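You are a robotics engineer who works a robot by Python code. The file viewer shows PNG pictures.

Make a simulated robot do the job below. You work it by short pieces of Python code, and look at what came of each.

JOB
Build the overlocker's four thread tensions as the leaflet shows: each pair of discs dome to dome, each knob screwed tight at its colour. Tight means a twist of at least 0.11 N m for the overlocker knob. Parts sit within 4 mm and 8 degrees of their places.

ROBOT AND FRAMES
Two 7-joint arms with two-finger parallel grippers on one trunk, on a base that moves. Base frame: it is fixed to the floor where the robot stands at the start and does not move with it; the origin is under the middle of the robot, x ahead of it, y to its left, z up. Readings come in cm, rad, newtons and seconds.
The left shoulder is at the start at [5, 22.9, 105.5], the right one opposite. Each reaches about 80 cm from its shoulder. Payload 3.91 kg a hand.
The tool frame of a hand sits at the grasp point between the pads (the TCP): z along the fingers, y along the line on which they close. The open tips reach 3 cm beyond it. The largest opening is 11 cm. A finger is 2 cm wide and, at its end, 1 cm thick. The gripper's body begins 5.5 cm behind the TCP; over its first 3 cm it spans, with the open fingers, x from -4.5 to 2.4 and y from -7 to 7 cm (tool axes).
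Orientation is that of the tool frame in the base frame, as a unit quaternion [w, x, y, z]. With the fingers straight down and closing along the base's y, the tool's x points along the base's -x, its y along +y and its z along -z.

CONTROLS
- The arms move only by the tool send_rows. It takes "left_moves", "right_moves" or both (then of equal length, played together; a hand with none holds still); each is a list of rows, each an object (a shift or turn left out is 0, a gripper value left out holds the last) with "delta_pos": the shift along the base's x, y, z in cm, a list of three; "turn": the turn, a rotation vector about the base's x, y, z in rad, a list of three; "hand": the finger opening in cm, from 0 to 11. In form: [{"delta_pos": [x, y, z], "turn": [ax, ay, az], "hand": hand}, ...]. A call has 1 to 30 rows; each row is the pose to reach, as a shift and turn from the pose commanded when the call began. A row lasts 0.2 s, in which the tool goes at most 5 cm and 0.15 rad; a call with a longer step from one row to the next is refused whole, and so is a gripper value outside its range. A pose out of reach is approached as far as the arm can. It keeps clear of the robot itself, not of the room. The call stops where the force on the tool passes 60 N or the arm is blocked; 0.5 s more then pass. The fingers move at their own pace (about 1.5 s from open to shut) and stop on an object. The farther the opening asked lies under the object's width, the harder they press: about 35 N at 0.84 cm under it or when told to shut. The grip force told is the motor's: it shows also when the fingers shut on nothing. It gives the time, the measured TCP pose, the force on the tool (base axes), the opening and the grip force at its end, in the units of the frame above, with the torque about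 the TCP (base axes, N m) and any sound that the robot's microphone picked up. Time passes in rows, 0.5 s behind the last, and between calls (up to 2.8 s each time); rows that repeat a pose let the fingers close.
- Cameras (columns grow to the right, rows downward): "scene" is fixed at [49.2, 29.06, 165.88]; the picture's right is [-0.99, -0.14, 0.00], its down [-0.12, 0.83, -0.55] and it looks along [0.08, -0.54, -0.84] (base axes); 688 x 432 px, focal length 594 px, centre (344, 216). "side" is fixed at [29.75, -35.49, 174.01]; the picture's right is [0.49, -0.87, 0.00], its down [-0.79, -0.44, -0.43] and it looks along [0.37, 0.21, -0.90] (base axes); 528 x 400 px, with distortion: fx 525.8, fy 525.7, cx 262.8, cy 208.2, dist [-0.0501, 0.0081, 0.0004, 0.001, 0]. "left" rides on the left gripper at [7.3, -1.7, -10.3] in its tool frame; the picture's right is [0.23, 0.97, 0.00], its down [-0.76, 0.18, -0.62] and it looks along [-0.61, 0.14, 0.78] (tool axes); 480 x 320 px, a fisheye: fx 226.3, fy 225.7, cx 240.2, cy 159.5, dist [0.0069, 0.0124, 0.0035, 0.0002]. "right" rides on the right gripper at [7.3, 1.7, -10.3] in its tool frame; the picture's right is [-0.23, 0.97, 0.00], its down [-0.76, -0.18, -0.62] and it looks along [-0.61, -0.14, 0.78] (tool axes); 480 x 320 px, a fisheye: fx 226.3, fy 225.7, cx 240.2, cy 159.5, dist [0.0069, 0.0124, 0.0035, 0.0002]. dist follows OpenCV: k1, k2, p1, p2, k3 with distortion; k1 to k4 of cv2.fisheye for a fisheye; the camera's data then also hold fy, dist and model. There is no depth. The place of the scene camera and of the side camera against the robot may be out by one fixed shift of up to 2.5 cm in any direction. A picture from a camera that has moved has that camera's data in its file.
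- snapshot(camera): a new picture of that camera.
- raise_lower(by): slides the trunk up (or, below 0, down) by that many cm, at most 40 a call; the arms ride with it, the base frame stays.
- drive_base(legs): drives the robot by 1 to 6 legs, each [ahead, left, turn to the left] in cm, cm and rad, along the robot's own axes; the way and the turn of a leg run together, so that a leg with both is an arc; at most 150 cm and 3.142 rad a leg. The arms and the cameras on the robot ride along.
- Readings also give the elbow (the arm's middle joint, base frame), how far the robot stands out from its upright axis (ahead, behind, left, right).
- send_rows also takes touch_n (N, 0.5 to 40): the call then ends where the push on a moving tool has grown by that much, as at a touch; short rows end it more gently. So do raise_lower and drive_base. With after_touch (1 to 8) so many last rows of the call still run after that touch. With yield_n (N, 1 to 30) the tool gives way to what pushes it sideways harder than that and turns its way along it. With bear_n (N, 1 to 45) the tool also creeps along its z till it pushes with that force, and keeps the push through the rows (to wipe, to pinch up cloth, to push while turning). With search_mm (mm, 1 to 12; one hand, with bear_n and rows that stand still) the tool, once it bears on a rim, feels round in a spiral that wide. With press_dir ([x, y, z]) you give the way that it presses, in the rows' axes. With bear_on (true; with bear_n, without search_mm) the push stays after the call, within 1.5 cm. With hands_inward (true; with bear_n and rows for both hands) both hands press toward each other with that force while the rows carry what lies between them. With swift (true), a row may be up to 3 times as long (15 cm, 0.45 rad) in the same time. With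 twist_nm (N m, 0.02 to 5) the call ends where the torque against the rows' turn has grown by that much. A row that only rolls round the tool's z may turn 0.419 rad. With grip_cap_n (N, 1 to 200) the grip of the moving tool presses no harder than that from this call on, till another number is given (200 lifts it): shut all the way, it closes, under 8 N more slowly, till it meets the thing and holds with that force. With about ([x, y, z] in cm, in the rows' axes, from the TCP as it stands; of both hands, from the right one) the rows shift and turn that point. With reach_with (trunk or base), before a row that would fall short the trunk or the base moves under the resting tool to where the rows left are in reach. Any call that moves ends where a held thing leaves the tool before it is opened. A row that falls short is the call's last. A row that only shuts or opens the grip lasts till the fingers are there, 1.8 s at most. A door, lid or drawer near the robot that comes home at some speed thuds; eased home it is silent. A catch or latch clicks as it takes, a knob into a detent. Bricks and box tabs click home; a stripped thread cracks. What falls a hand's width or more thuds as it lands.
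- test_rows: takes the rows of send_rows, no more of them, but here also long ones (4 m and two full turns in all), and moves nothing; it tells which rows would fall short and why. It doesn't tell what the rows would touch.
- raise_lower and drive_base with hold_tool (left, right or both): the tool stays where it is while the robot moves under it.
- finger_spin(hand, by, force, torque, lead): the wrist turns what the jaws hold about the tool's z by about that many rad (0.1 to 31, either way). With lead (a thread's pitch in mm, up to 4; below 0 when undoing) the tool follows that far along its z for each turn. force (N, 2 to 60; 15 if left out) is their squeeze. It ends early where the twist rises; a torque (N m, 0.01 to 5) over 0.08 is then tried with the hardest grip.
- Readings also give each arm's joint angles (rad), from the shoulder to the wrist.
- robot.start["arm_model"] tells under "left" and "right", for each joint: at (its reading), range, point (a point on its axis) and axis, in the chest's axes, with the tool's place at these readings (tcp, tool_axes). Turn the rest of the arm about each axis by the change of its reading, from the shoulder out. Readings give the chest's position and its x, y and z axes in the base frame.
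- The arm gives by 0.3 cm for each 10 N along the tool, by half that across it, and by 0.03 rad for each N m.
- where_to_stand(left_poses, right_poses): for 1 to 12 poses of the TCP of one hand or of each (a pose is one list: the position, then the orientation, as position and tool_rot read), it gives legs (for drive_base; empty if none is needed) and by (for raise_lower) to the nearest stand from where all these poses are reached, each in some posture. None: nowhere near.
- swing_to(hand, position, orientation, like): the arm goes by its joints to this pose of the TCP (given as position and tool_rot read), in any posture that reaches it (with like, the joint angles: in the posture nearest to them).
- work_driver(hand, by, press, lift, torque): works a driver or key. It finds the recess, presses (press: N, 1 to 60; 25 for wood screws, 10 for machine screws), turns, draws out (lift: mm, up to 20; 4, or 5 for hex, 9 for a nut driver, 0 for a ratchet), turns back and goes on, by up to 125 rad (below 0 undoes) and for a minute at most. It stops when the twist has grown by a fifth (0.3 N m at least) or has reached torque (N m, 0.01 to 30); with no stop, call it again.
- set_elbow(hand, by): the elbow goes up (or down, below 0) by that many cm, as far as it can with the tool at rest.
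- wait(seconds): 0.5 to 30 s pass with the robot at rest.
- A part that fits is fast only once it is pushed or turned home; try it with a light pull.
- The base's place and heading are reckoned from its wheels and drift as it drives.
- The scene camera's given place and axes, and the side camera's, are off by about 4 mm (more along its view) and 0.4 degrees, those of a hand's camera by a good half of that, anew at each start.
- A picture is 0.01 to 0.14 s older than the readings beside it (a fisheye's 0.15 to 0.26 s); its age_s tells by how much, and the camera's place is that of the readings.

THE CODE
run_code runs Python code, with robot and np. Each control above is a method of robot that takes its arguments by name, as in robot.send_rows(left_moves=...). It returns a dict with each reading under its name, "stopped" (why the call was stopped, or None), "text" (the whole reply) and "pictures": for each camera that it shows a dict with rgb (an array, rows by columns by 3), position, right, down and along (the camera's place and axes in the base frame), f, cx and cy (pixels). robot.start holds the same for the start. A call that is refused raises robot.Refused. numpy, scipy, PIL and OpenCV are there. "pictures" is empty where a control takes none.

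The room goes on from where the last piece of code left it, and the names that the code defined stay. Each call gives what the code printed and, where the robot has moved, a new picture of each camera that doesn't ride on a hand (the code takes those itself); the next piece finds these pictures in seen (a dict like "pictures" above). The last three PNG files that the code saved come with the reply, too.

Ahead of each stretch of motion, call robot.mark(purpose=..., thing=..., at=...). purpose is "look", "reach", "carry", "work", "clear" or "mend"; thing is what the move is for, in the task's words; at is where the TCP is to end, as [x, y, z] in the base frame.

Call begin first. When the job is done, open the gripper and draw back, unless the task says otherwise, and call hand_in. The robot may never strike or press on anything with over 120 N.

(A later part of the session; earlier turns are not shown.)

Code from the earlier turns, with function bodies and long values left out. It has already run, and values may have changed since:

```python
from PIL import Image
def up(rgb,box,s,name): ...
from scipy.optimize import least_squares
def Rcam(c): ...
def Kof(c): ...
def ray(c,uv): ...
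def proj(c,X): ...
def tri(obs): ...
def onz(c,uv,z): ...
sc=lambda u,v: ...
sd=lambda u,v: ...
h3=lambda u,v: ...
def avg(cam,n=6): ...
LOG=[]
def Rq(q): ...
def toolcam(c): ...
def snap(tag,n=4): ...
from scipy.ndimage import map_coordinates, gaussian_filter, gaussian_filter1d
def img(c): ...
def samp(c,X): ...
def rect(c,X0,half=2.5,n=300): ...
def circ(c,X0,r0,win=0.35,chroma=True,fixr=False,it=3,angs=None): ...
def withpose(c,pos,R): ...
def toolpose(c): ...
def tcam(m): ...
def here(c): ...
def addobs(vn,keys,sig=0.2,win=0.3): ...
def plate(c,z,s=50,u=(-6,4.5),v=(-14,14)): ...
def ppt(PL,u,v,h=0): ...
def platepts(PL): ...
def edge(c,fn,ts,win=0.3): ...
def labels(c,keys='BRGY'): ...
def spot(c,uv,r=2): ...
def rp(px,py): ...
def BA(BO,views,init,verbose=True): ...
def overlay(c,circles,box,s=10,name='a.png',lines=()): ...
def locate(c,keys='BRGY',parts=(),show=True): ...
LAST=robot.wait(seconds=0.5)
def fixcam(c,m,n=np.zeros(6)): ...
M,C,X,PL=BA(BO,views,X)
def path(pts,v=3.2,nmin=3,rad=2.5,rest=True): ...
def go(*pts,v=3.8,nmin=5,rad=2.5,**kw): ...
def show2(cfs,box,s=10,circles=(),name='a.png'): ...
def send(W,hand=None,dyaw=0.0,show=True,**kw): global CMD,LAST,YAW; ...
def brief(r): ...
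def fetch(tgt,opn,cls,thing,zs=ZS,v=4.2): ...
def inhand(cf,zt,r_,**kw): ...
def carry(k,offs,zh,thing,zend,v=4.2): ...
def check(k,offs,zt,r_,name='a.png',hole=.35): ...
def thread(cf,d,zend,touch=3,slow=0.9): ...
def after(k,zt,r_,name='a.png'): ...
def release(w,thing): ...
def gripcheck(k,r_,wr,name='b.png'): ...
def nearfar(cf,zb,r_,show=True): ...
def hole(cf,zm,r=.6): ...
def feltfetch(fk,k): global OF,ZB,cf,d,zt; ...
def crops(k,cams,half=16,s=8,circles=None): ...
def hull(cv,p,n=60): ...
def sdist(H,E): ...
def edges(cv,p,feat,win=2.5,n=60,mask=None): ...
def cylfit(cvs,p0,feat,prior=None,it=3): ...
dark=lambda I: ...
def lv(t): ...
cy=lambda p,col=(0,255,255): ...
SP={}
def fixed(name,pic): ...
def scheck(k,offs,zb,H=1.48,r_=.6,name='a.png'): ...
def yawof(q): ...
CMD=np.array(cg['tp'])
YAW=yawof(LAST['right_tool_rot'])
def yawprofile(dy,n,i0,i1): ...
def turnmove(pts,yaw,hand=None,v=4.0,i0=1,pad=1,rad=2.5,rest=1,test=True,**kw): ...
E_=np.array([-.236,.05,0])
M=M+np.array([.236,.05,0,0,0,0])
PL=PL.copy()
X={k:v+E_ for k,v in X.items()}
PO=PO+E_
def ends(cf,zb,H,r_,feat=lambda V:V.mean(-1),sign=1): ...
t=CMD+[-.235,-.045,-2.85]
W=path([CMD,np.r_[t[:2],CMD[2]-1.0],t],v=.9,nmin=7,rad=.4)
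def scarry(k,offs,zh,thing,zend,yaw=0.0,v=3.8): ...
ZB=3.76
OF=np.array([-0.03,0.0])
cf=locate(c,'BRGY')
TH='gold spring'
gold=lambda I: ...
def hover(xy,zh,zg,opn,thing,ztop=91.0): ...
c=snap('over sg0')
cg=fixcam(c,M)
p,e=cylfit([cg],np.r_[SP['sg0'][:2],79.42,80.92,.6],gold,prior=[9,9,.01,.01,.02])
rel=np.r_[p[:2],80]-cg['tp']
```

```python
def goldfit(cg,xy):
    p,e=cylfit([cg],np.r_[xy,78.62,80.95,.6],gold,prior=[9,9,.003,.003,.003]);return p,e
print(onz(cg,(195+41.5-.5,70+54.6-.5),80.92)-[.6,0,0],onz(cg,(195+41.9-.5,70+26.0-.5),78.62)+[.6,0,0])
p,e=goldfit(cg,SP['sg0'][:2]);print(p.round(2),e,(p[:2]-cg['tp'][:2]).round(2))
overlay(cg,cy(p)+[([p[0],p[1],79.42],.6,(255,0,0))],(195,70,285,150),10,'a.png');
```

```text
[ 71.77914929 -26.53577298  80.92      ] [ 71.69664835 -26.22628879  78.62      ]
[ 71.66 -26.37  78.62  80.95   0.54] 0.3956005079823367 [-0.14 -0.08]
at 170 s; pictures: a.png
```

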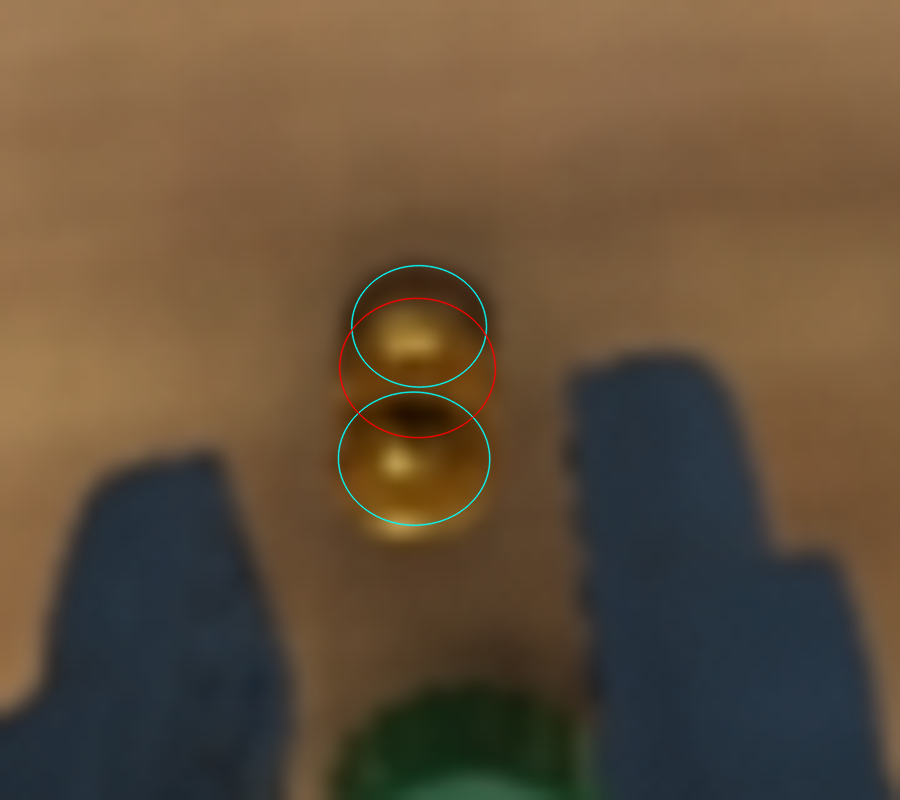

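```python
def sinkgrip(dxy,dz,cap=5):
    t=CMD+np.r_[dxy,dz]
    W=path([CMD,np.r_[t[:2],CMD[2]-.8],t],v=.9,nmin=5,rad=.3)
    return send(np.vstack([W,[t]]),hand=[None]*len(W)+[0.0],grip_cap_n=cap)
sinkgrip([-.06,-.08],83.15-cg['tp'][2])
c=snap('grip sg0');cg=fixcam(c,M);print(cg['tp']);overlay(cg,cy(np.r_[cg['tp'][:2],79.42,80.92,.6]),(195,80,285,160),8,'b.png')
assert 1.1<LAST['right_gripper_width']<1.4
ZB=cg['tp'][2]-79.42;OF=np.array([0.0,0.0])
scarry('R',OF+[.03,.0],89.45,TH,86.4)
cf,d=scheck('R',OF,ZB);print(ends(cf,ZB,1.48,.6,gold))
```

```text
t 173.2 p [71.81, -26.57, 83.21] q [-0.002, 0.002, 1.0, -0.002] F [-0.4, 0.8, -0.1] T [-0.01, -0.02, 0.04] w 1.23 g 5.1 chest 108.23
   cmd [ 71.76 -26.43  83.16] err [ 0.05 -0.14  0.05]
cam pos spread [0. 0. 0.]
[ 71.77411083 -26.4957691   83.13723011]
t 176.5 p [53.53, -14.53, 89.45] q [-0.003, 0.002, 1.0, -0.002] F [-0.1, 0.1, -0.5] T [0.03, 0.02, 0.01] w 1.23 g 4.7 chest 107.79
   cmd [ 53.52 -14.64  89.45] err [0.01 0.11 0.  ]
cam pos spread [0. 0. 0.]
located [ 53.565 -14.567  89.535] corr [ 0.0436 -0.0299  0.1732  0.0001 -0.0001 -0.0002] rms 0.72
needed [-0.013 -0.074] gap 0.69 ends [0.104 0.08 ]
[0.18  0.022]
at 177 s; pictures: scene, side, b.png, a.png
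```

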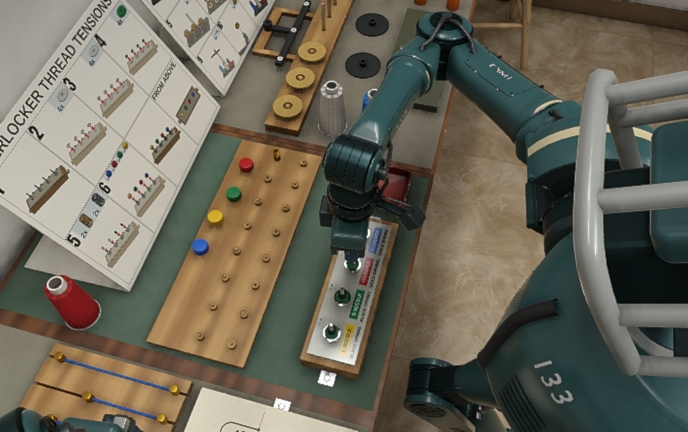

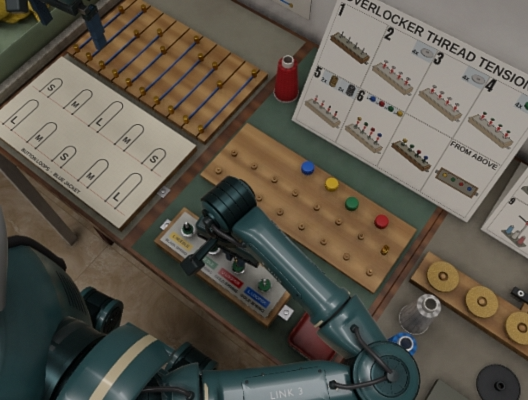

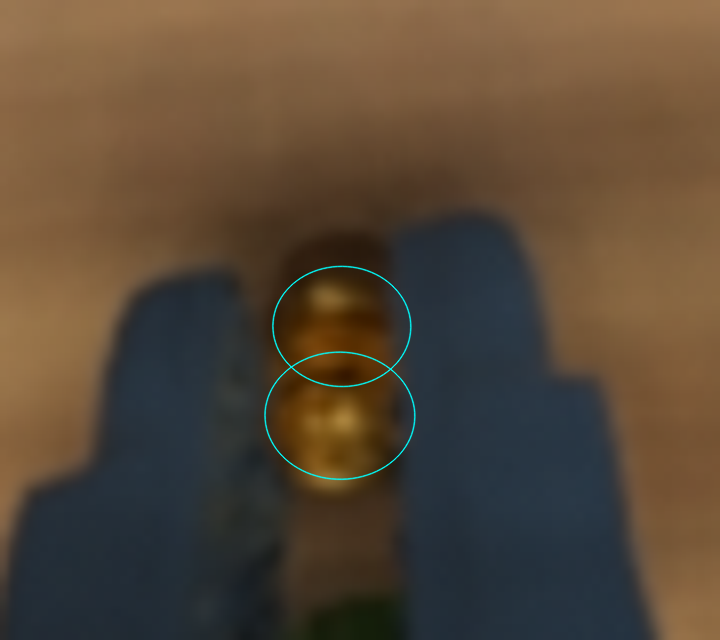

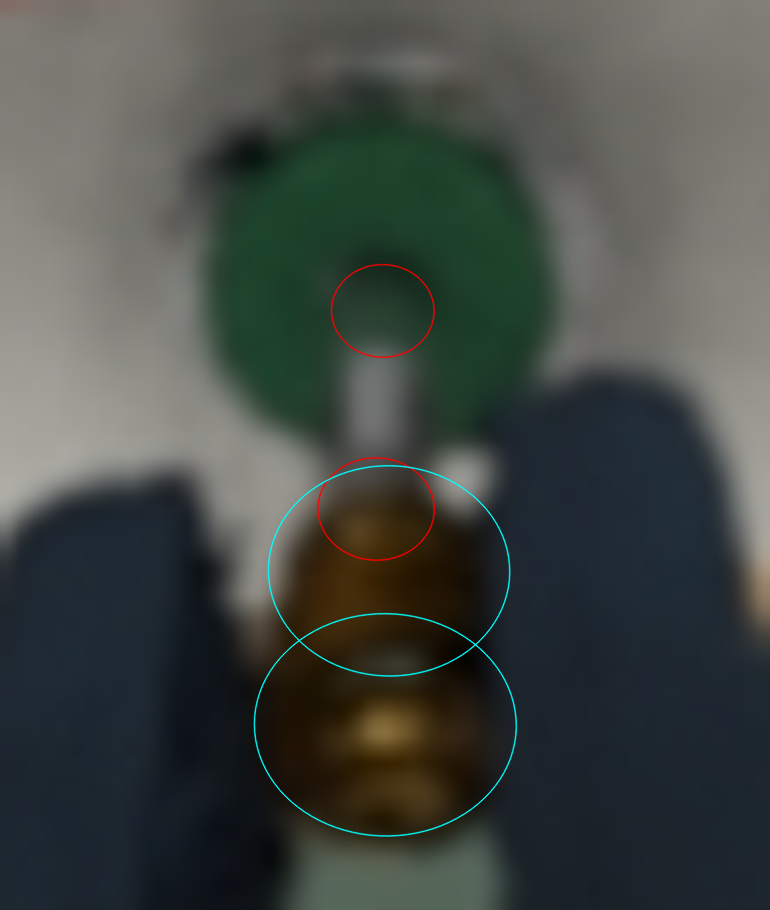

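```python
r=thread(cf,np.array([-.11,-.05]),86.4,touch=2,slow=1.0)
c=snap('on R');cf=locate(c,'BRGY');overlay(cf,[(X['tR'],0.3,(255,0,0))],(210,90,265,155),9,'c.png')
assert cf['tp'][2]<86.8
release(2.2,TH)
hover((SP['sg1'][:2]+[0.02,-.03]).round(2),85.2,83.15,2.2,TH)
c=snap('over sg1');cg=fixcam(c,M);print(cg['tp'])
p,e=goldfit(cg,SP['sg1'][:2]);print(p.round(2),e,(p[:2]-cg['tp'][:2]).round(2))
overlay(cg,cy(p)+[([p[0],p[1],79.42],.6,(255,0,0))],(195,70,285,150),10,'a.png');
```

```text
t 178.9 p [53.39, -14.63, 86.29] q [-0.002, 0.002, 1.0, -0.002] F [-0.3, 0.0, 1.4] T [0.03, 0.0, -0.02] w 1.23 g 4.8 chest 107.8
   cmd [ 53.41 -14.69  86.31] err [-0.02  0.06 -0.02]
cam pos spread [0. 0. 0.]
located [ 53.47  -14.686  86.448] corr [ 0.0004 -0.0328  0.1398 -0.0003  0.      0.0001] rms 0.74
t 179.4 p [53.39, -14.63, 86.19] q [-0.002, 0.002, 1.0, -0.002] F [0.3, -0.8, -0.1] T [0.02, 0.0, 0.01] w 2.23 g 0.1 chest 107.79
    ['right_mean force: [-0.17, 0.13, 0.89]']
   cmd [ 53.41 -14.69  86.31] err [-0.02  0.06 -0.12]
t 183.1 p [70.55, -36.62, 85.23] q [-0.002, 0.002, 1.0, -0.002] F [-0.6, -0.3, 0.1] T [-0.01, 0.02, 0.0] w 2.23 g 0.2 chest 108.21
   cmd [ 70.52 -36.64  85.2 ] err [0.03 0.02 0.03]
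cam pos spread [0. 0. 0.]
[ 70.56305364 -36.61799092  85.17474912]
[ 70.39 -36.73  78.62  80.95   0.55] 0.38622946971355854 [-0.17 -0.11]
at 183 s; pictures: scene, side, c.png, a.png
```

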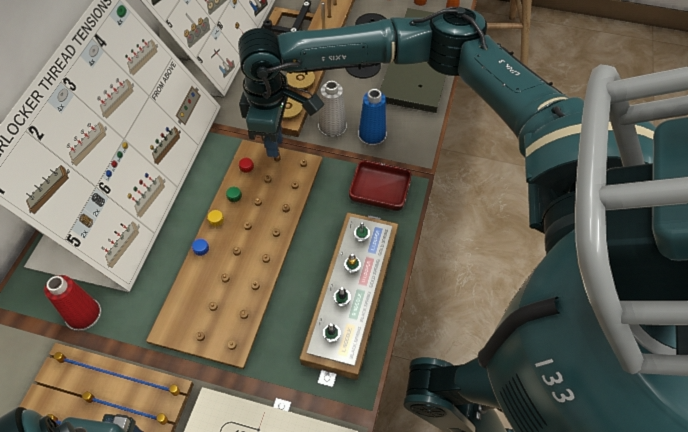

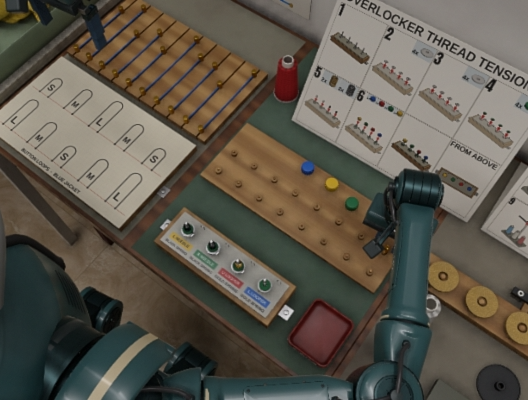

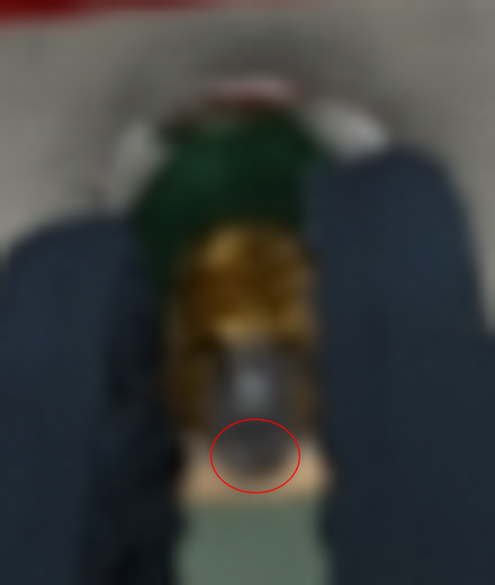

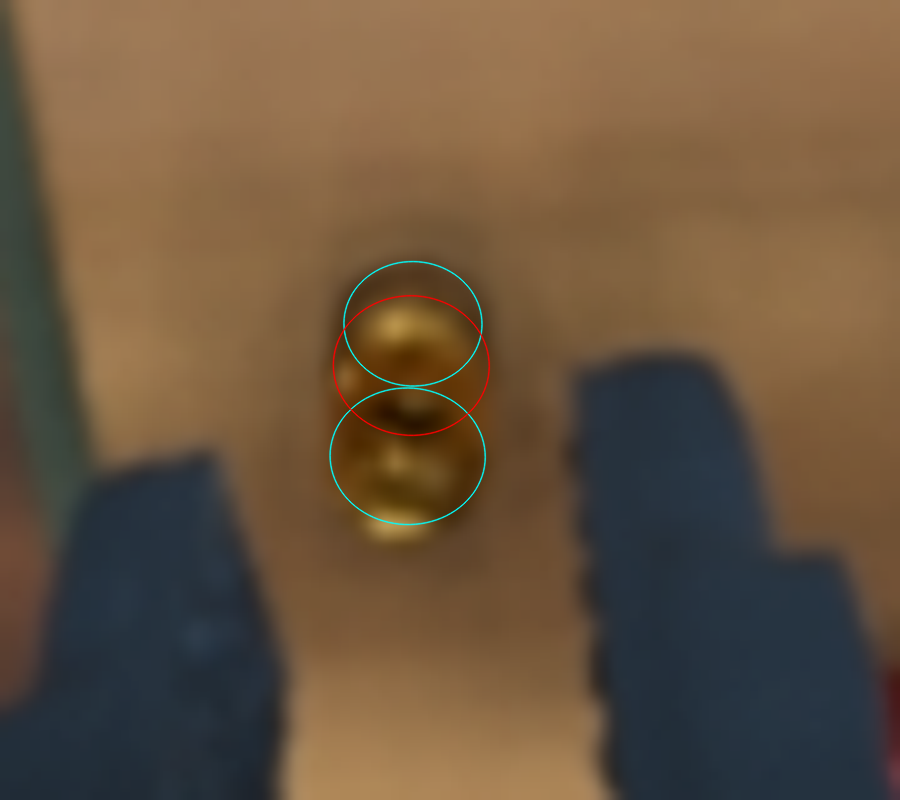

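```python
sinkgrip([-.04,-.10],83.15-cg['tp'][2])
c=snap('grip sg1');cg=fixcam(c,M);print(cg['tp']);overlay(cg,cy(np.r_[cg['tp'][:2],79.42,80.92,.6]),(195,80,285,160),8,'b.png')
assert 1.1<LAST['right_gripper_width']<1.4
ZB=cg['tp'][2]-79.42;OF=np.array([0.03,0.0])
scarry('B',OF+[.04,.02],89.45,TH,86.4)
cf,d=scheck('B',OF,ZB);print(ends(cf,ZB,1.48,.6,gold))
```

```text
t 186.0 p [70.47, -36.77, 83.13] q [-0.003, 0.002, 1.0, -0.002] F [-0.6, 0.7, -0.4] T [-0.02, 0.0, 0.0] w 1.22 g 4.6 chest 108.21
   cmd [ 70.48 -36.74  83.18] err [-0.01 -0.03 -0.05]
cam pos spread [0. 0. 0.]
[ 70.50209992 -36.7754358   83.10159995]
t 189.5 p [52.64, -20.57, 89.35] q [-0.003, 0.002, 1.0, -0.002] F [0.2, 0.1, -0.1] T [0.01, 0.02, -0.01] w 1.23 g 5.2 chest 108.13
   cmd [ 52.72 -20.61  89.45] err [-0.08  0.04 -0.1 ]
cam pos spread [0. 0. 0.]
located [ 52.751 -20.521  89.519] corr [ 0.0794  0.0255  0.1714  0.0002 -0.0001  0.0001] rms 0.88
needed [ 0.011 -0.072] gap 0.71 ends [0.361 0.   ]
[ 0.052 -0.032]
at 190 s; pictures: scene, side, b.png, a.png
```

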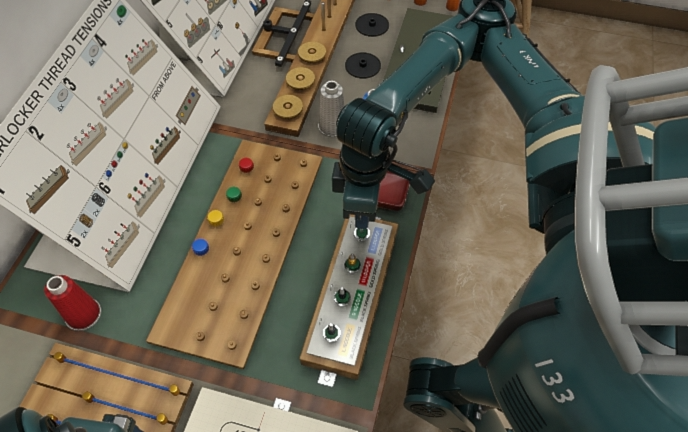

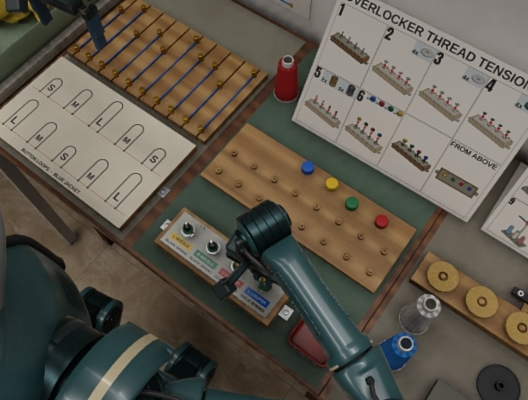

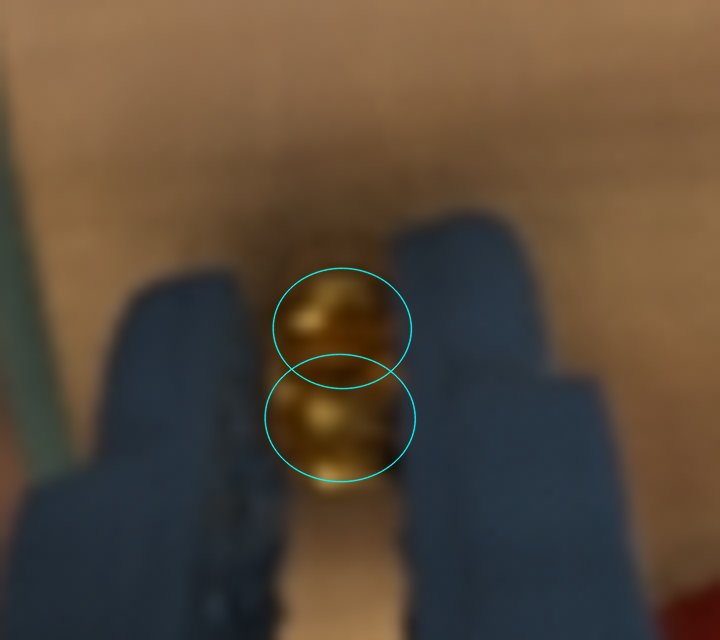

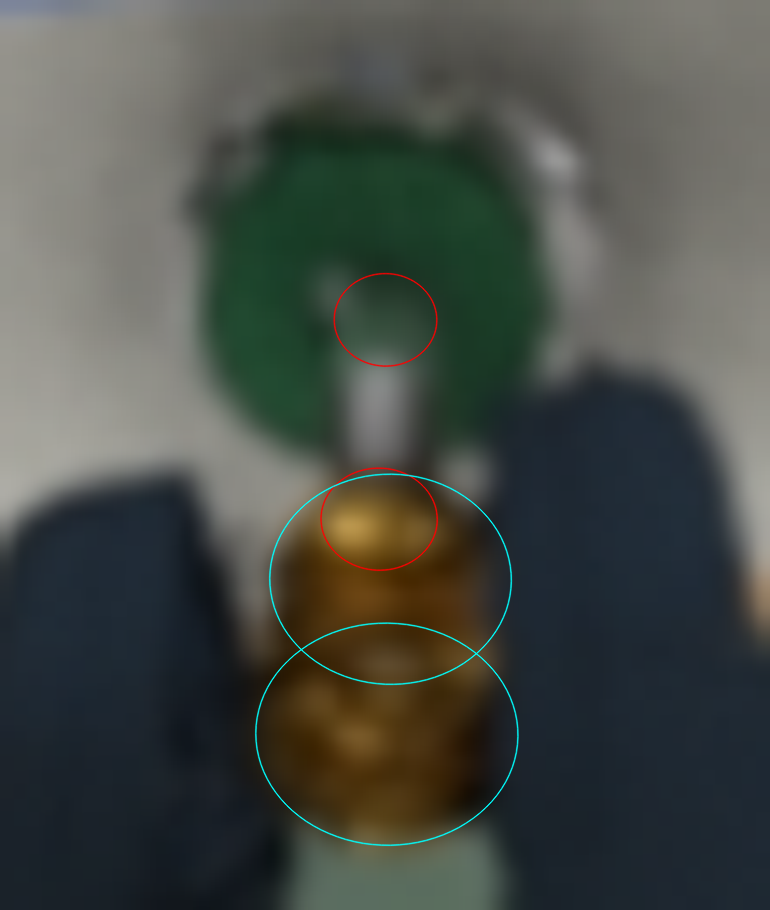

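```python
r=thread(cf,np.array([-.01,-.06]),86.4,touch=2,slow=1.0)
c=snap('on B');cf=locate(c,'BRG');overlay(cf,[(X['tB'],0.3,(255,0,0))],(210,90,265,155),9,'c.png')
tags=[x['tag'] for x in LOG]
def cdist(col):
    col=np.array(col,float);col/=col.sum()
    return lambda I:np.minimum(np.linalg.norm(I/(I.sum(-1,keepdims=True)+3)-col,axis=-1),.3)*500
KC=dict(kB=(35,75,170),kY=(200,165,25),kG=(30,110,60),kR=(170,25,30))
i_first=tags.index('grip sb0');i_sb1=tags.index('over sb1')
cvs={'scene':C['scene'],'side':C['side'],'h0':fixcam(LOG[0],M),'h1':fixcam(LOG[1],M),'sb0':fixcam(LOG[i_first],M),'sb1a':fixcam(LOG[i_sb1],M),'sg0':lv('over sg0'),'sg1':lv('over sg1')}
use=dict(kB=['scene','side','h0','sb0'],kY=['scene','side','h0','sb0','sg0'],kG=['scene','side','h0','h1','sb0','sg1'],kR=['scene','side','h0','h1','sb1a','sg0'])
KN={}
for k in KC:
    KN[k],e=cylfit([cvs[v] for v in use[k]],np.r_[X[k][:2],78.65,80.3,1.3],cdist(KC[k]));print(k,KN[k].round(2),round(e,2))
Image.fromarray(np.vstack([crops(k,list(cvs.items()),half=22,s=5,circles=lambda k:cy(KN[k])) for k in KC])).save('a.png')
```

```text
t 191.9 p [52.64, -20.79, 86.4] q [-0.003, 0.001, 1.0, -0.002] F [-0.1, -0.7, 1.2] T [0.0, -0.01, -0.02] w 1.23 g 4.7 chest 108.13
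   cmd [ 52.71 -20.67  86.33] err [-0.07 -0.12  0.07]
cam pos spread [0. 0. 0.]
located [ 52.748 -20.647  86.422] corr [ 0.0514  0.0889  0.0848  0.0003 -0.0001 -0.0001] rms 0.92
kB [ 79.28 -15.66  79.    80.34   1.18] 0.4
kY [ 78.28 -21.61  78.93  80.08   1.35] 0.64
kG [ 76.31 -27.    79.02  80.23   1.15] 0.39
kR [ 75.57 -33.74  79.09  80.21   1.2 ] 0.41
at 192 s; pictures: scene, side, c.png, a.png
```

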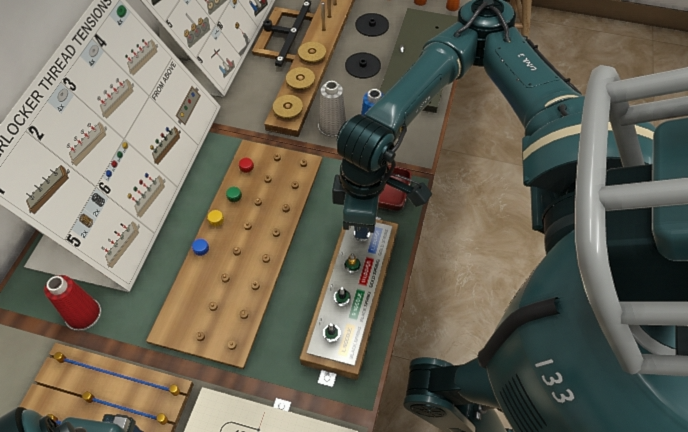

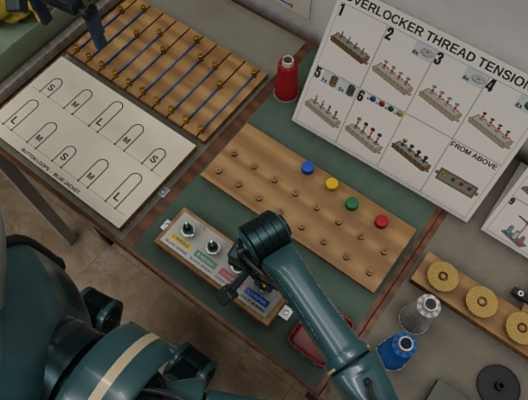

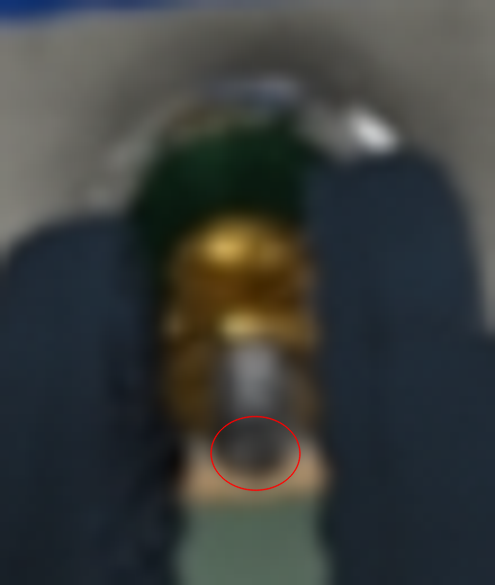

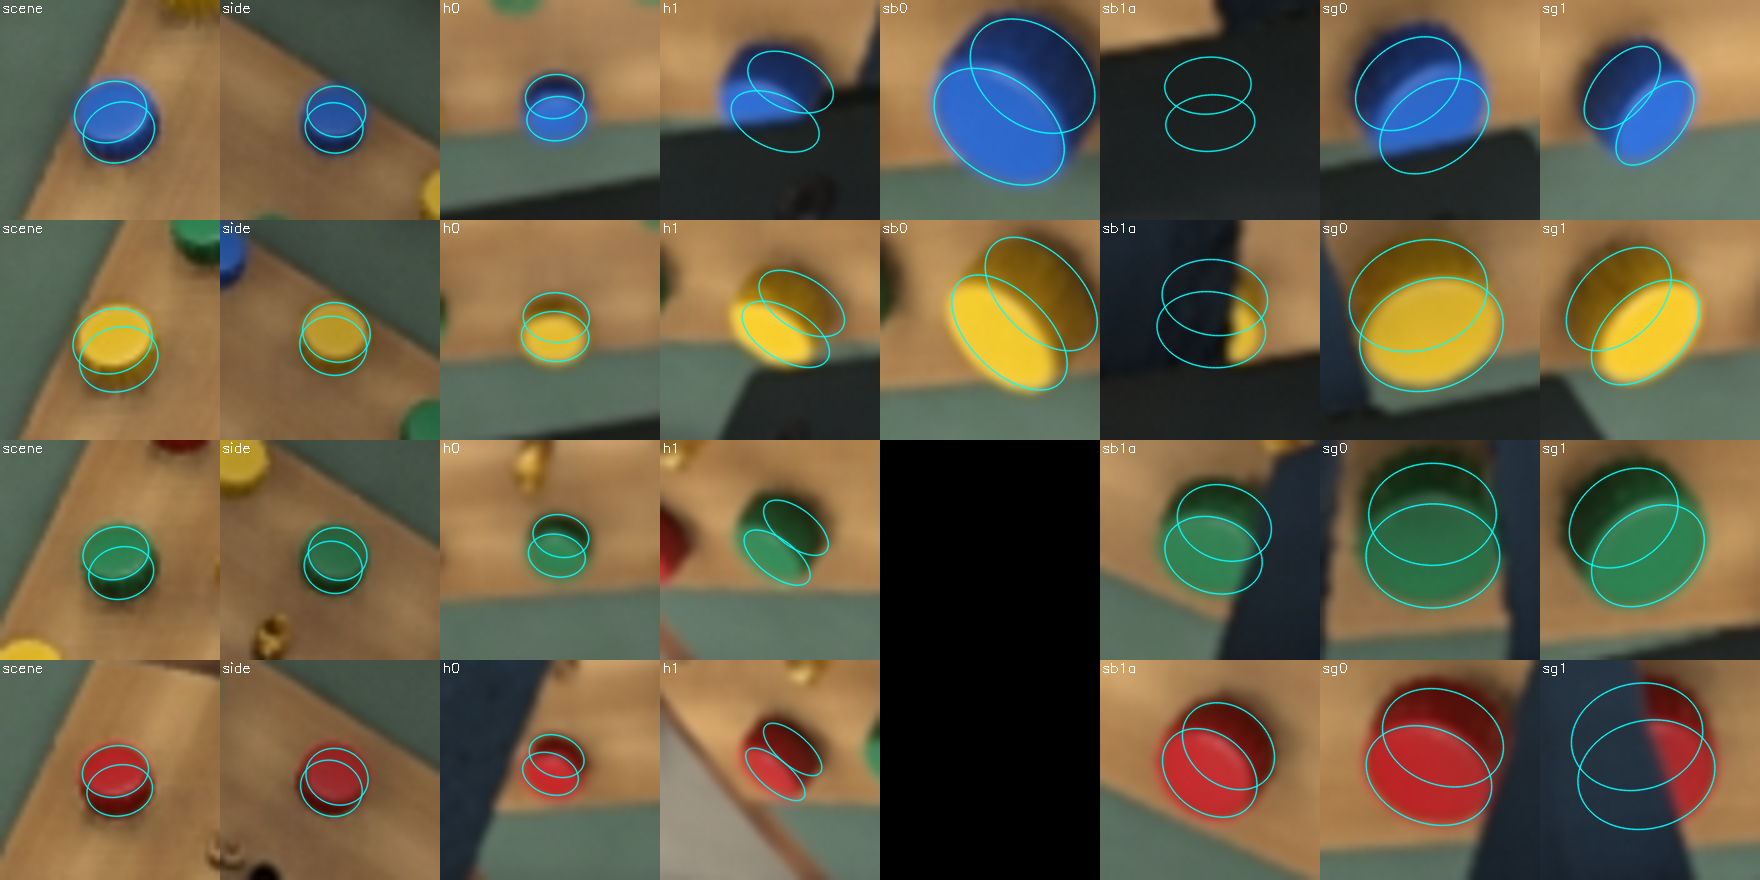

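```python
CH=dict(kB=lambda V:V[...,2]-V[...,0],kY=lambda V:V[...,1]-V[...,2],kG=lambda V:V[...,1]-V[...,0],kR=lambda V:V[...,0]-V[...,1])
def topface(cv,k,X0,r0=1.22,win=.35,angs=None):
    Y=np.array(X0,float);r_=r0
    for it in range(3):
        th=np.radians(np.arange(0,360,5) if angs is None else angs);rr=np.linspace(r_-win,r_+win,71)
        G=np.stack([Y[0]+np.outer(np.cos(th),rr),Y[1]+np.outer(np.sin(th),rr),np.full((len(th),len(rr)),Y[2])],-1)
        g=-gaussian_filter1d(CH[k](samp(cv,G)),3,axis=1,order=1,mode='nearest');j=g.argmax(1);ok=(j>2)&(j<68)
        E=np.c_[Y[0]+np.cos(th)*rr[j],Y[1]+np.sin(th)*rr[j]][ok]
        s=least_squares(lambda p:np.hypot(E[:,0]-p[0],E[:,1]-p[1])-p[2],[Y[0],Y[1],r_],loss='cauchy',f_scale=.04);Y[:2]=s.x[:2];r_=s.x[2]
    return Y,r_,np.median(abs(s.fun))
cvs['sb1b']=lv('around sb1');cvs['f3']=lv('grip f3');cvs['gsg0']=lv('grip sg0');cvs['gsg1']=lv('grip sg1')
use=dict(kB=['scene','side','h0','sb0','sg1'],kY=['scene','side','h0','sb0','sg0','sg1'],kG=['scene','side','h0','sb0','sg0','sg1'],kR=['scene','side','h0','sb1a','sg0','sb1b'])
for k in KC:
    ob=[]
    for v in use[k]:
        Y,r_,e=topface(cvs[v],k,np.r_[KN[k][:2],80.3]);ob.append((cvs[v],proj(cvs[v],Y)[0]));print('  ',k,v,Y.round(2),round(r_,2),round(e,3))
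    X[k],e=tri(ob);print(k,X[k].round(2),e)
up(LOG[tags.index('around sb1')]['rgb'],(270,60,350,125),12,'a.png')
up(LOG[i_first]['rgb'],(10,125,140,185),10,'b.png')
```

```text
kB scene [ 79.11 -15.62  80.3 ] 1.31 0.034
   kB side [ 79.03 -15.7   80.3 ] 1.34 0.06
   kB h0 [ 79.22 -15.64  80.3 ] 1.29 0.046
   kB sb0 [ 79.25 -15.63  80.3 ] 1.25 0.019
   kB sg1 [ 79.18 -15.66  80.3 ] 1.24 0.021
kB [ 79.17 -15.65  80.28] [0.04, 0.12, 0.05, 0.09, 0.03]
   kY scene [ 78.15 -21.64  80.3 ] 1.26 0.031
   kY side [ 78.12 -21.6   80.3 ] 1.29 0.029
   kY h0 [ 78.25 -21.63  80.3 ] 1.23 0.02
   kY sb0 [ 78.22 -21.6   80.3 ] 1.25 0.031
   kY sg0 [ 77.97 -21.67  80.3 ] 1.24 0.011
   kY sg1 [ 78.12 -21.64  80.3 ] 1.24 0.021
kY [ 78.16 -21.62  80.27] [0.03, 0.03, 0.09, 0.06, 0.12, 0.02]
   kG scene [ 76.24 -26.93  80.3 ] 1.23 0.021
   kG side [ 76.11 -26.98  80.3 ] 1.32 0.061
   kG h0 [ 76.2  -26.91  80.3 ] 1.26 0.053
   kG sb0 [ 76.35 -26.93  80.3 ] 1.21 0.037
   kG sg0 [ 76.09 -26.99  80.3 ] 1.22 0.021
   kG sg1 [ 76.2  -27.05  80.3 ] 1.22 0.02
kG [ 76.27 -26.99  80.19] [0.01, 0.09, 0.04, 0.12, 0.08, 0.02]
   kR scene [ 75.58 -33.69  80.3 ] 1.21 0.029
   kR side [ 75.52 -33.64  80.3 ] 1.29 0.02
   kR h0 [ 75.67 -33.71  80.3 ] 1.24 0.045
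   kR sb1a [ 75.56 -33.79  80.3 ] 1.24 0.032
   kR sg0 [ 75.45 -33.64  80.3 ] 1.23 0.011
   kR sb1b [ 75.61 -33.55  80.3 ] 1.24 0.01
kR [ 75.59 -33.69  80.25] [0.03, 0.06, 0.09, 0.11, 0.08, 0.11]
at 192 s; pictures: a.png, b.png
```

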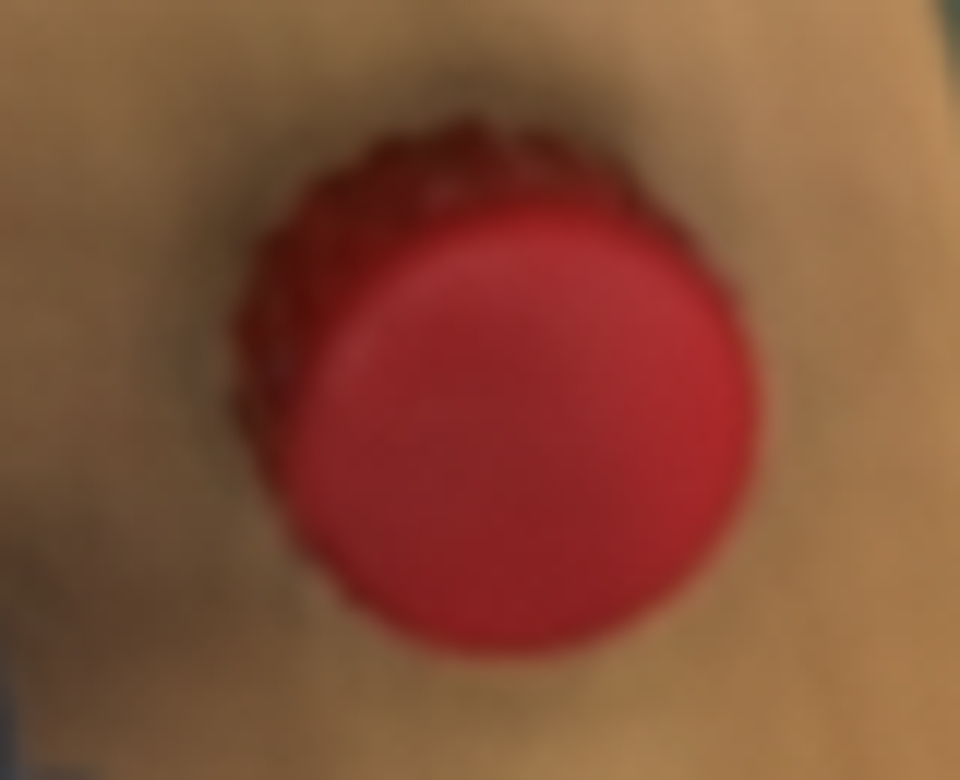

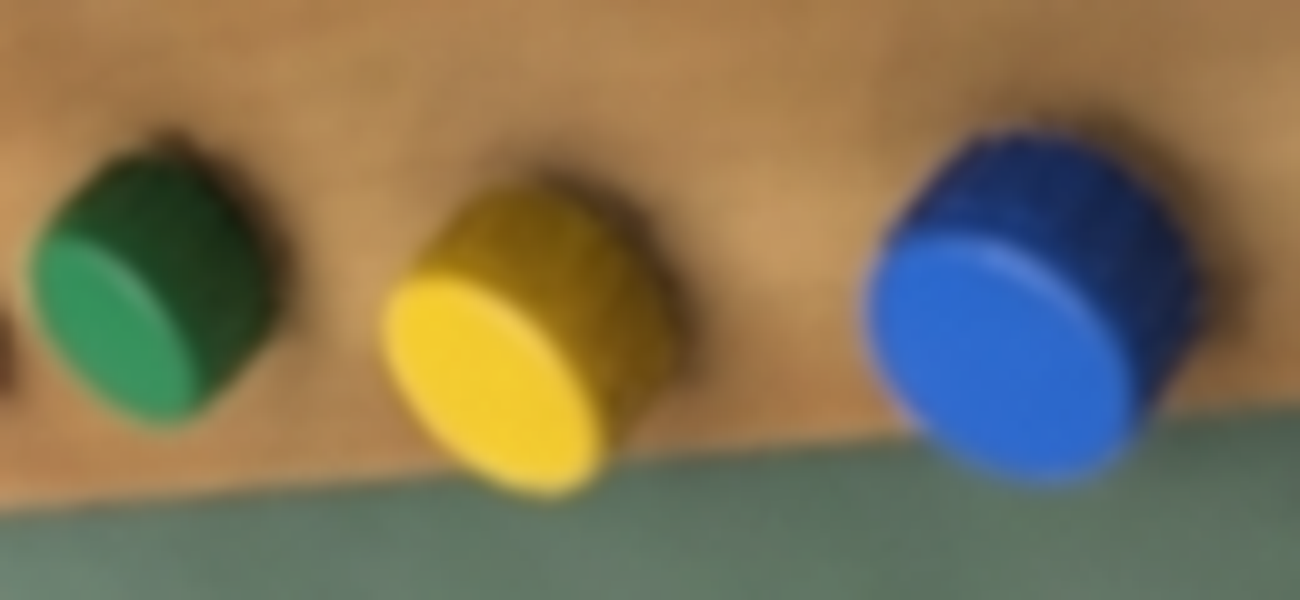

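```python
release(2.2,TH)
def kfetch(k,thing,ztop=91.0):
    t=np.r_[X[k][:2],82.55];robot.mark(purpose='reach',thing=thing,at=[float(x) for x in t.round(2)])
    turnmove([[CMD[0],CMD[1],ztop],[t[0],t[1],88.5],t],0.0,hand=3.7,v=4.2,i0=3 if abs(YAW)>.01 else 0,pad=3 if abs(YAW)>.01 else 0,grip_cap_n=200)
    return kmeas(k,'around '+k)
def kmeas(k,tag,name='b.png'):
    c=snap(tag);cg=fixcam(c,M);Y,r_,e=topface(cg,k,np.r_[cg['tp'][:2],80.25]);rel=Y-cg['tp'];print('knob rel',rel.round(3),round(r_,3),round(e,3))
    overlay(cg,[(Y,r_,(0,255,255))],(195,88,280,168),8,name);return cg,rel
TH='yellow knob'
cg,rel=kfetch('kY',TH)
```

```text
t 192.4 p [52.64, -20.79, 86.4] q [-0.003, 0.001, 1.0, -0.002] F [0.4, -0.2, -0.7] T [0.0, 0.0, -0.03] w 2.24 g 0.0 chest 108.13
    ['right_mean force: [0.14, 0.12, 0.38]']
   cmd [ 52.71 -20.67  86.33] err [-0.07 -0.12  0.07]
t 196.4 p [78.01, -21.55, 82.56] q [-0.003, 0.001, 1.0, -0.002] F [-0.7, 0.2, 0.0] T [-0.01, -0.01, -0.01] w 3.75 g 0.1 chest 108.0
   cmd [ 78.16 -21.62  82.55] err [-0.15  0.07  0.01]
cam pos spread [0. 0. 0.]
knob rel [-0.009 -0.047 -2.344] 1.293 0.018
at 196 s; pictures: scene, side, b.png
```

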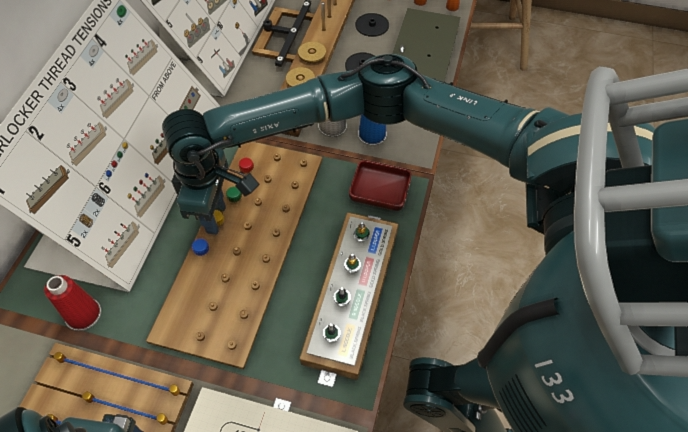

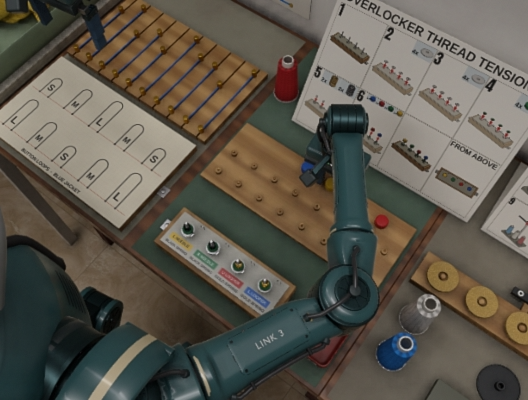

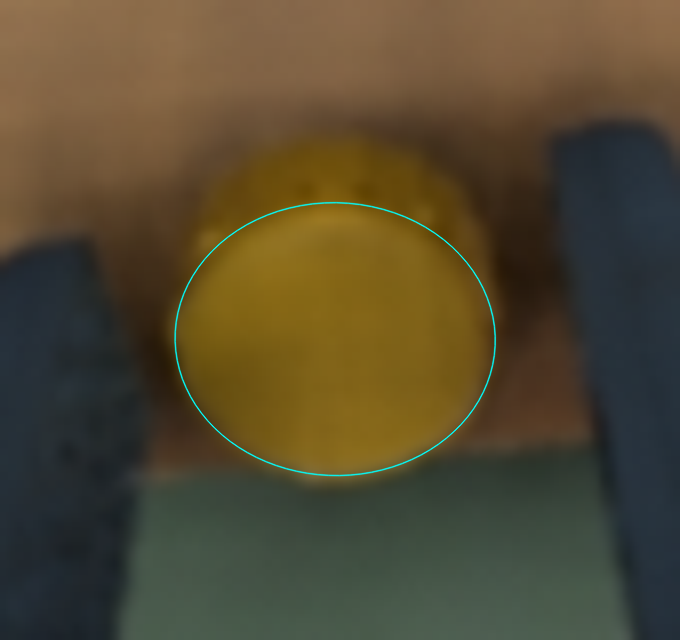

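```python
def kgrip(k,dxy=(0,0)):
    t=CMD+np.r_[dxy,0];send([t,t,t],hand=[3.1,2.5,2.15])
    assert 2.3<LAST['right_gripper_width']<2.9 and LAST['right_finger_force']>6
    return kmeas(k,'grip '+k)
def kcheck(k,ztop,name='a.png'):
    p=k[1];c=snap('over '+k);cf=locate(c,{'Y':'RGY','G':'BRGY','R':'BRGY','B':'BRG'}[p])
    Y,r_,e=topface(cf,k,cf['tp']+[0,0,-ztop]);rel=Y-cf['tp'];print('knob rel',rel.round(3),round(r_,3),round(e,3),'axis needs',(X['t'+p]-cf['tp']).round(3))
    overlay(cf,[(Y,r_,(0,255,255)),(X['t'+p],.3,(255,0,0)),(X['p'+p]+[0,0,1.3],.3,(255,0,0))],(195,70,280,165),10,name);return cf,rel
cg,rel=kgrip('kY',(0.0,-.03));KT=-rel[2]
scarry('Y',np.array([0.04,0.0]),89.7,TH,89.0)
cf,rel=kcheck('kY',KT)
```

```text
t 197.6 p [78.01, -21.56, 82.55] q [-0.002, 0.001, 1.0, -0.002] F [-0.1, 0.4, -0.1] T [0.02, 0.0, 0.0] w 2.56 g 16.2 chest 108.0
    ['right_mean force: [0.21, 0.15, 0.06]']
   cmd [ 78.16 -21.65  82.55] err [-0.15  0.09  0.  ]
cam pos spread [0. 0. 0.]
knob rel [-0.012  0.017 -2.329] 1.283 0.029
t 201.9 p [54.89, -2.75, 89.77] q [-0.003, 0.001, 1.0, -0.002] F [-0.3, -0.2, -0.7] T [0.0, 0.02, -0.04] w 2.56 g 15.4 chest 107.65
   cmd [55.03 -2.74 89.7 ] err [-0.14 -0.01  0.07]
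cam pos spread [0. 0. 0.]
located [55.019 -2.719 89.745] corr [ 0.0603  0.0081  0.0468  0.0001 -0.0002 -0.0006] rms 0.66
knob rel [-0.027 -0.007 -2.329] 1.268 0.033 axis needs [ 0.054 -0.019 -4.622]
at 202 s; pictures: scene, side, b.png, a.png
```

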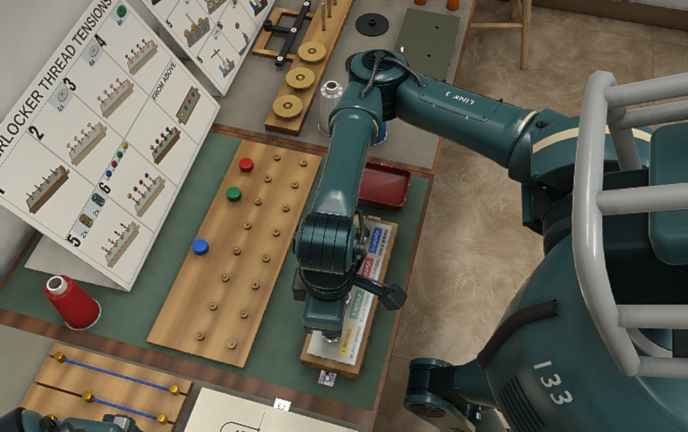

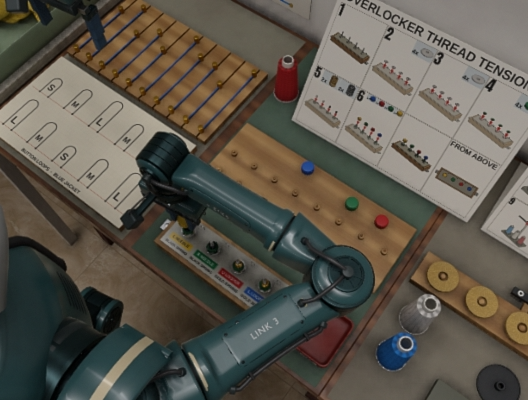

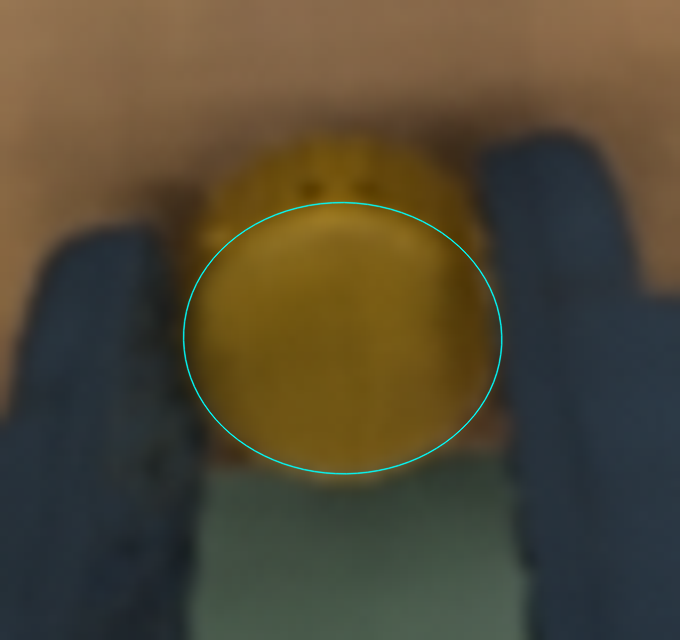

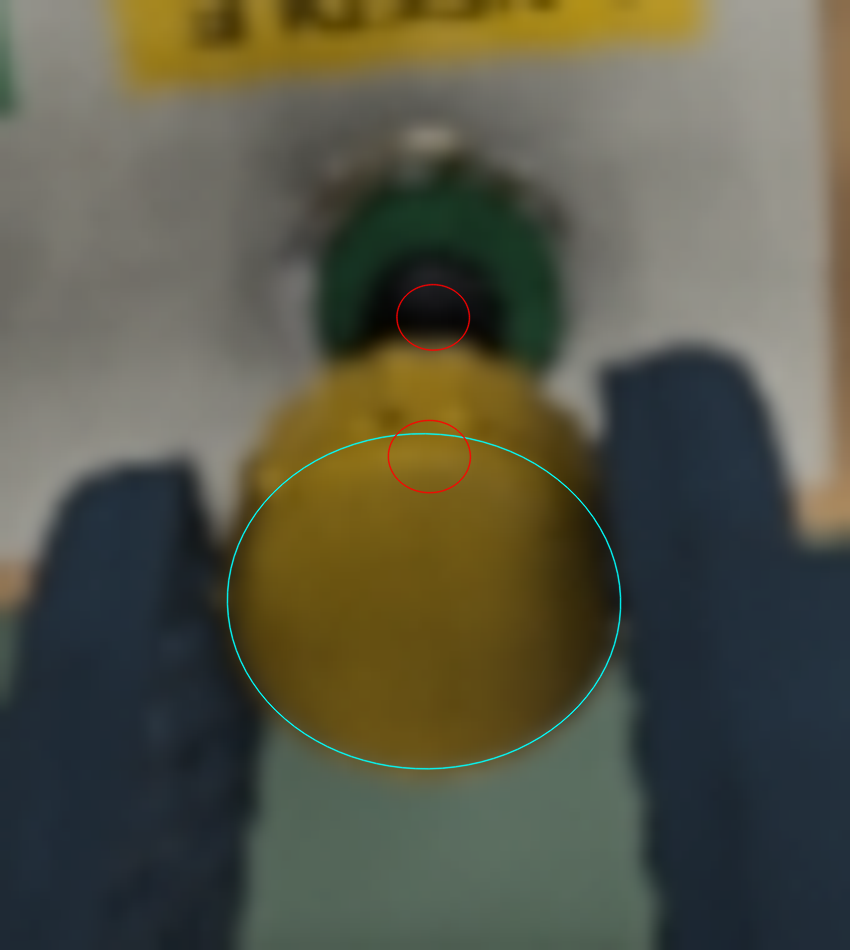

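```python
def seat(cf,d,zend=88.1):
    xy=CMD[:2]+d;dz=CMD[2]-cf['tp'][2];Z=np.r_[cf['tp'][2]-.1,np.arange(cf['tp'][2]-.3,zend,-.15)]
    return send(np.array([np.r_[xy,q+dz] for q in Z]),touch_n=3)
r=seat(cf,np.array([.05,-.015]))
cf,rel=kcheck('kY',KT);print(r['text'])
```

```text
t 204.5 p [55.05, -2.72, 88.47] q [-0.003, 0.001, 1.0, -0.002] F [-0.7, -0.8, 0.1] T [0.05, 0.01, 0.03] w 2.56 g 16.2 chest 107.64
    ["stopped in row 10 (right hand): the force on the tool changed by as much as was asked; the commanded pose now lies on the row's line, as far along as the tool got"]
   cmd [55.08 -2.75 88.47] err [-0.03  0.03  0.  ]
cam pos spread [0. 0. 0.]
located [55.053 -2.711 88.521] corr [-0.0179  0.0049  0.0547  0.      0.     -0.0012] rms 0.75
knob rel [-0.057 -0.013 -2.329] 1.271 0.029 axis needs [ 0.02  -0.026 -3.398]
t: 204.5
left_position: [69.68, 26.76, 108.32]
left_tool_rot: [0.0, -0.001, 1.0, 0.0]
left_contact_force: [-0.5, -0.4, 0.0]
left_wrist_torque: [0.02, 0.04, 0.03]
left_gripper_width: 10.99
left_finger_force: 0.2
left_joint angles: [1.904, 0.668, -1.443, 1.415, -1.351, 1.936, -2.335]
left_elbow: [48.75, 45.47, 115.91]
right_position: [55.05, -2.72, 88.47]
right_tool_rot: [-0.003, 0.001, 1.0, -0.002]
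right_contact_force: [-0.7, -0.8, 0.1]
right_wrist_torque: [0.05, 0.01, 0.03]
right_gripper_width: 2.56
right_finger_force: 16.2
right_joint angles: [1.417, 0.545, -1.417, 2.096, -1.644, 1.703, -1.602]
right_elbow: [52.18, -31.99, 103.67]
right joints allow a turn about the tool's z of: [4.538, -1.396]
trunk travel left (down, up): [-29.6, 20.7]
robot x, y, heading: [20.12, 5.03, 0.0]
stands out: [54.6, 29.5, 47.2, 43.3]
chest position: [19.94, 4.94, 107.64]
chest axes: [[1.0, 0.0007, 0.0], [-0.0007, 1.0, 0.0], [0.0, 0.0, 1.0]]
stopped in row 10 (right hand): the force on the tool changed by as much as was asked; the commanded pose now lies on the row's line, as far along as the tool got
at 204 s; pictures: scene, side, a.png
```

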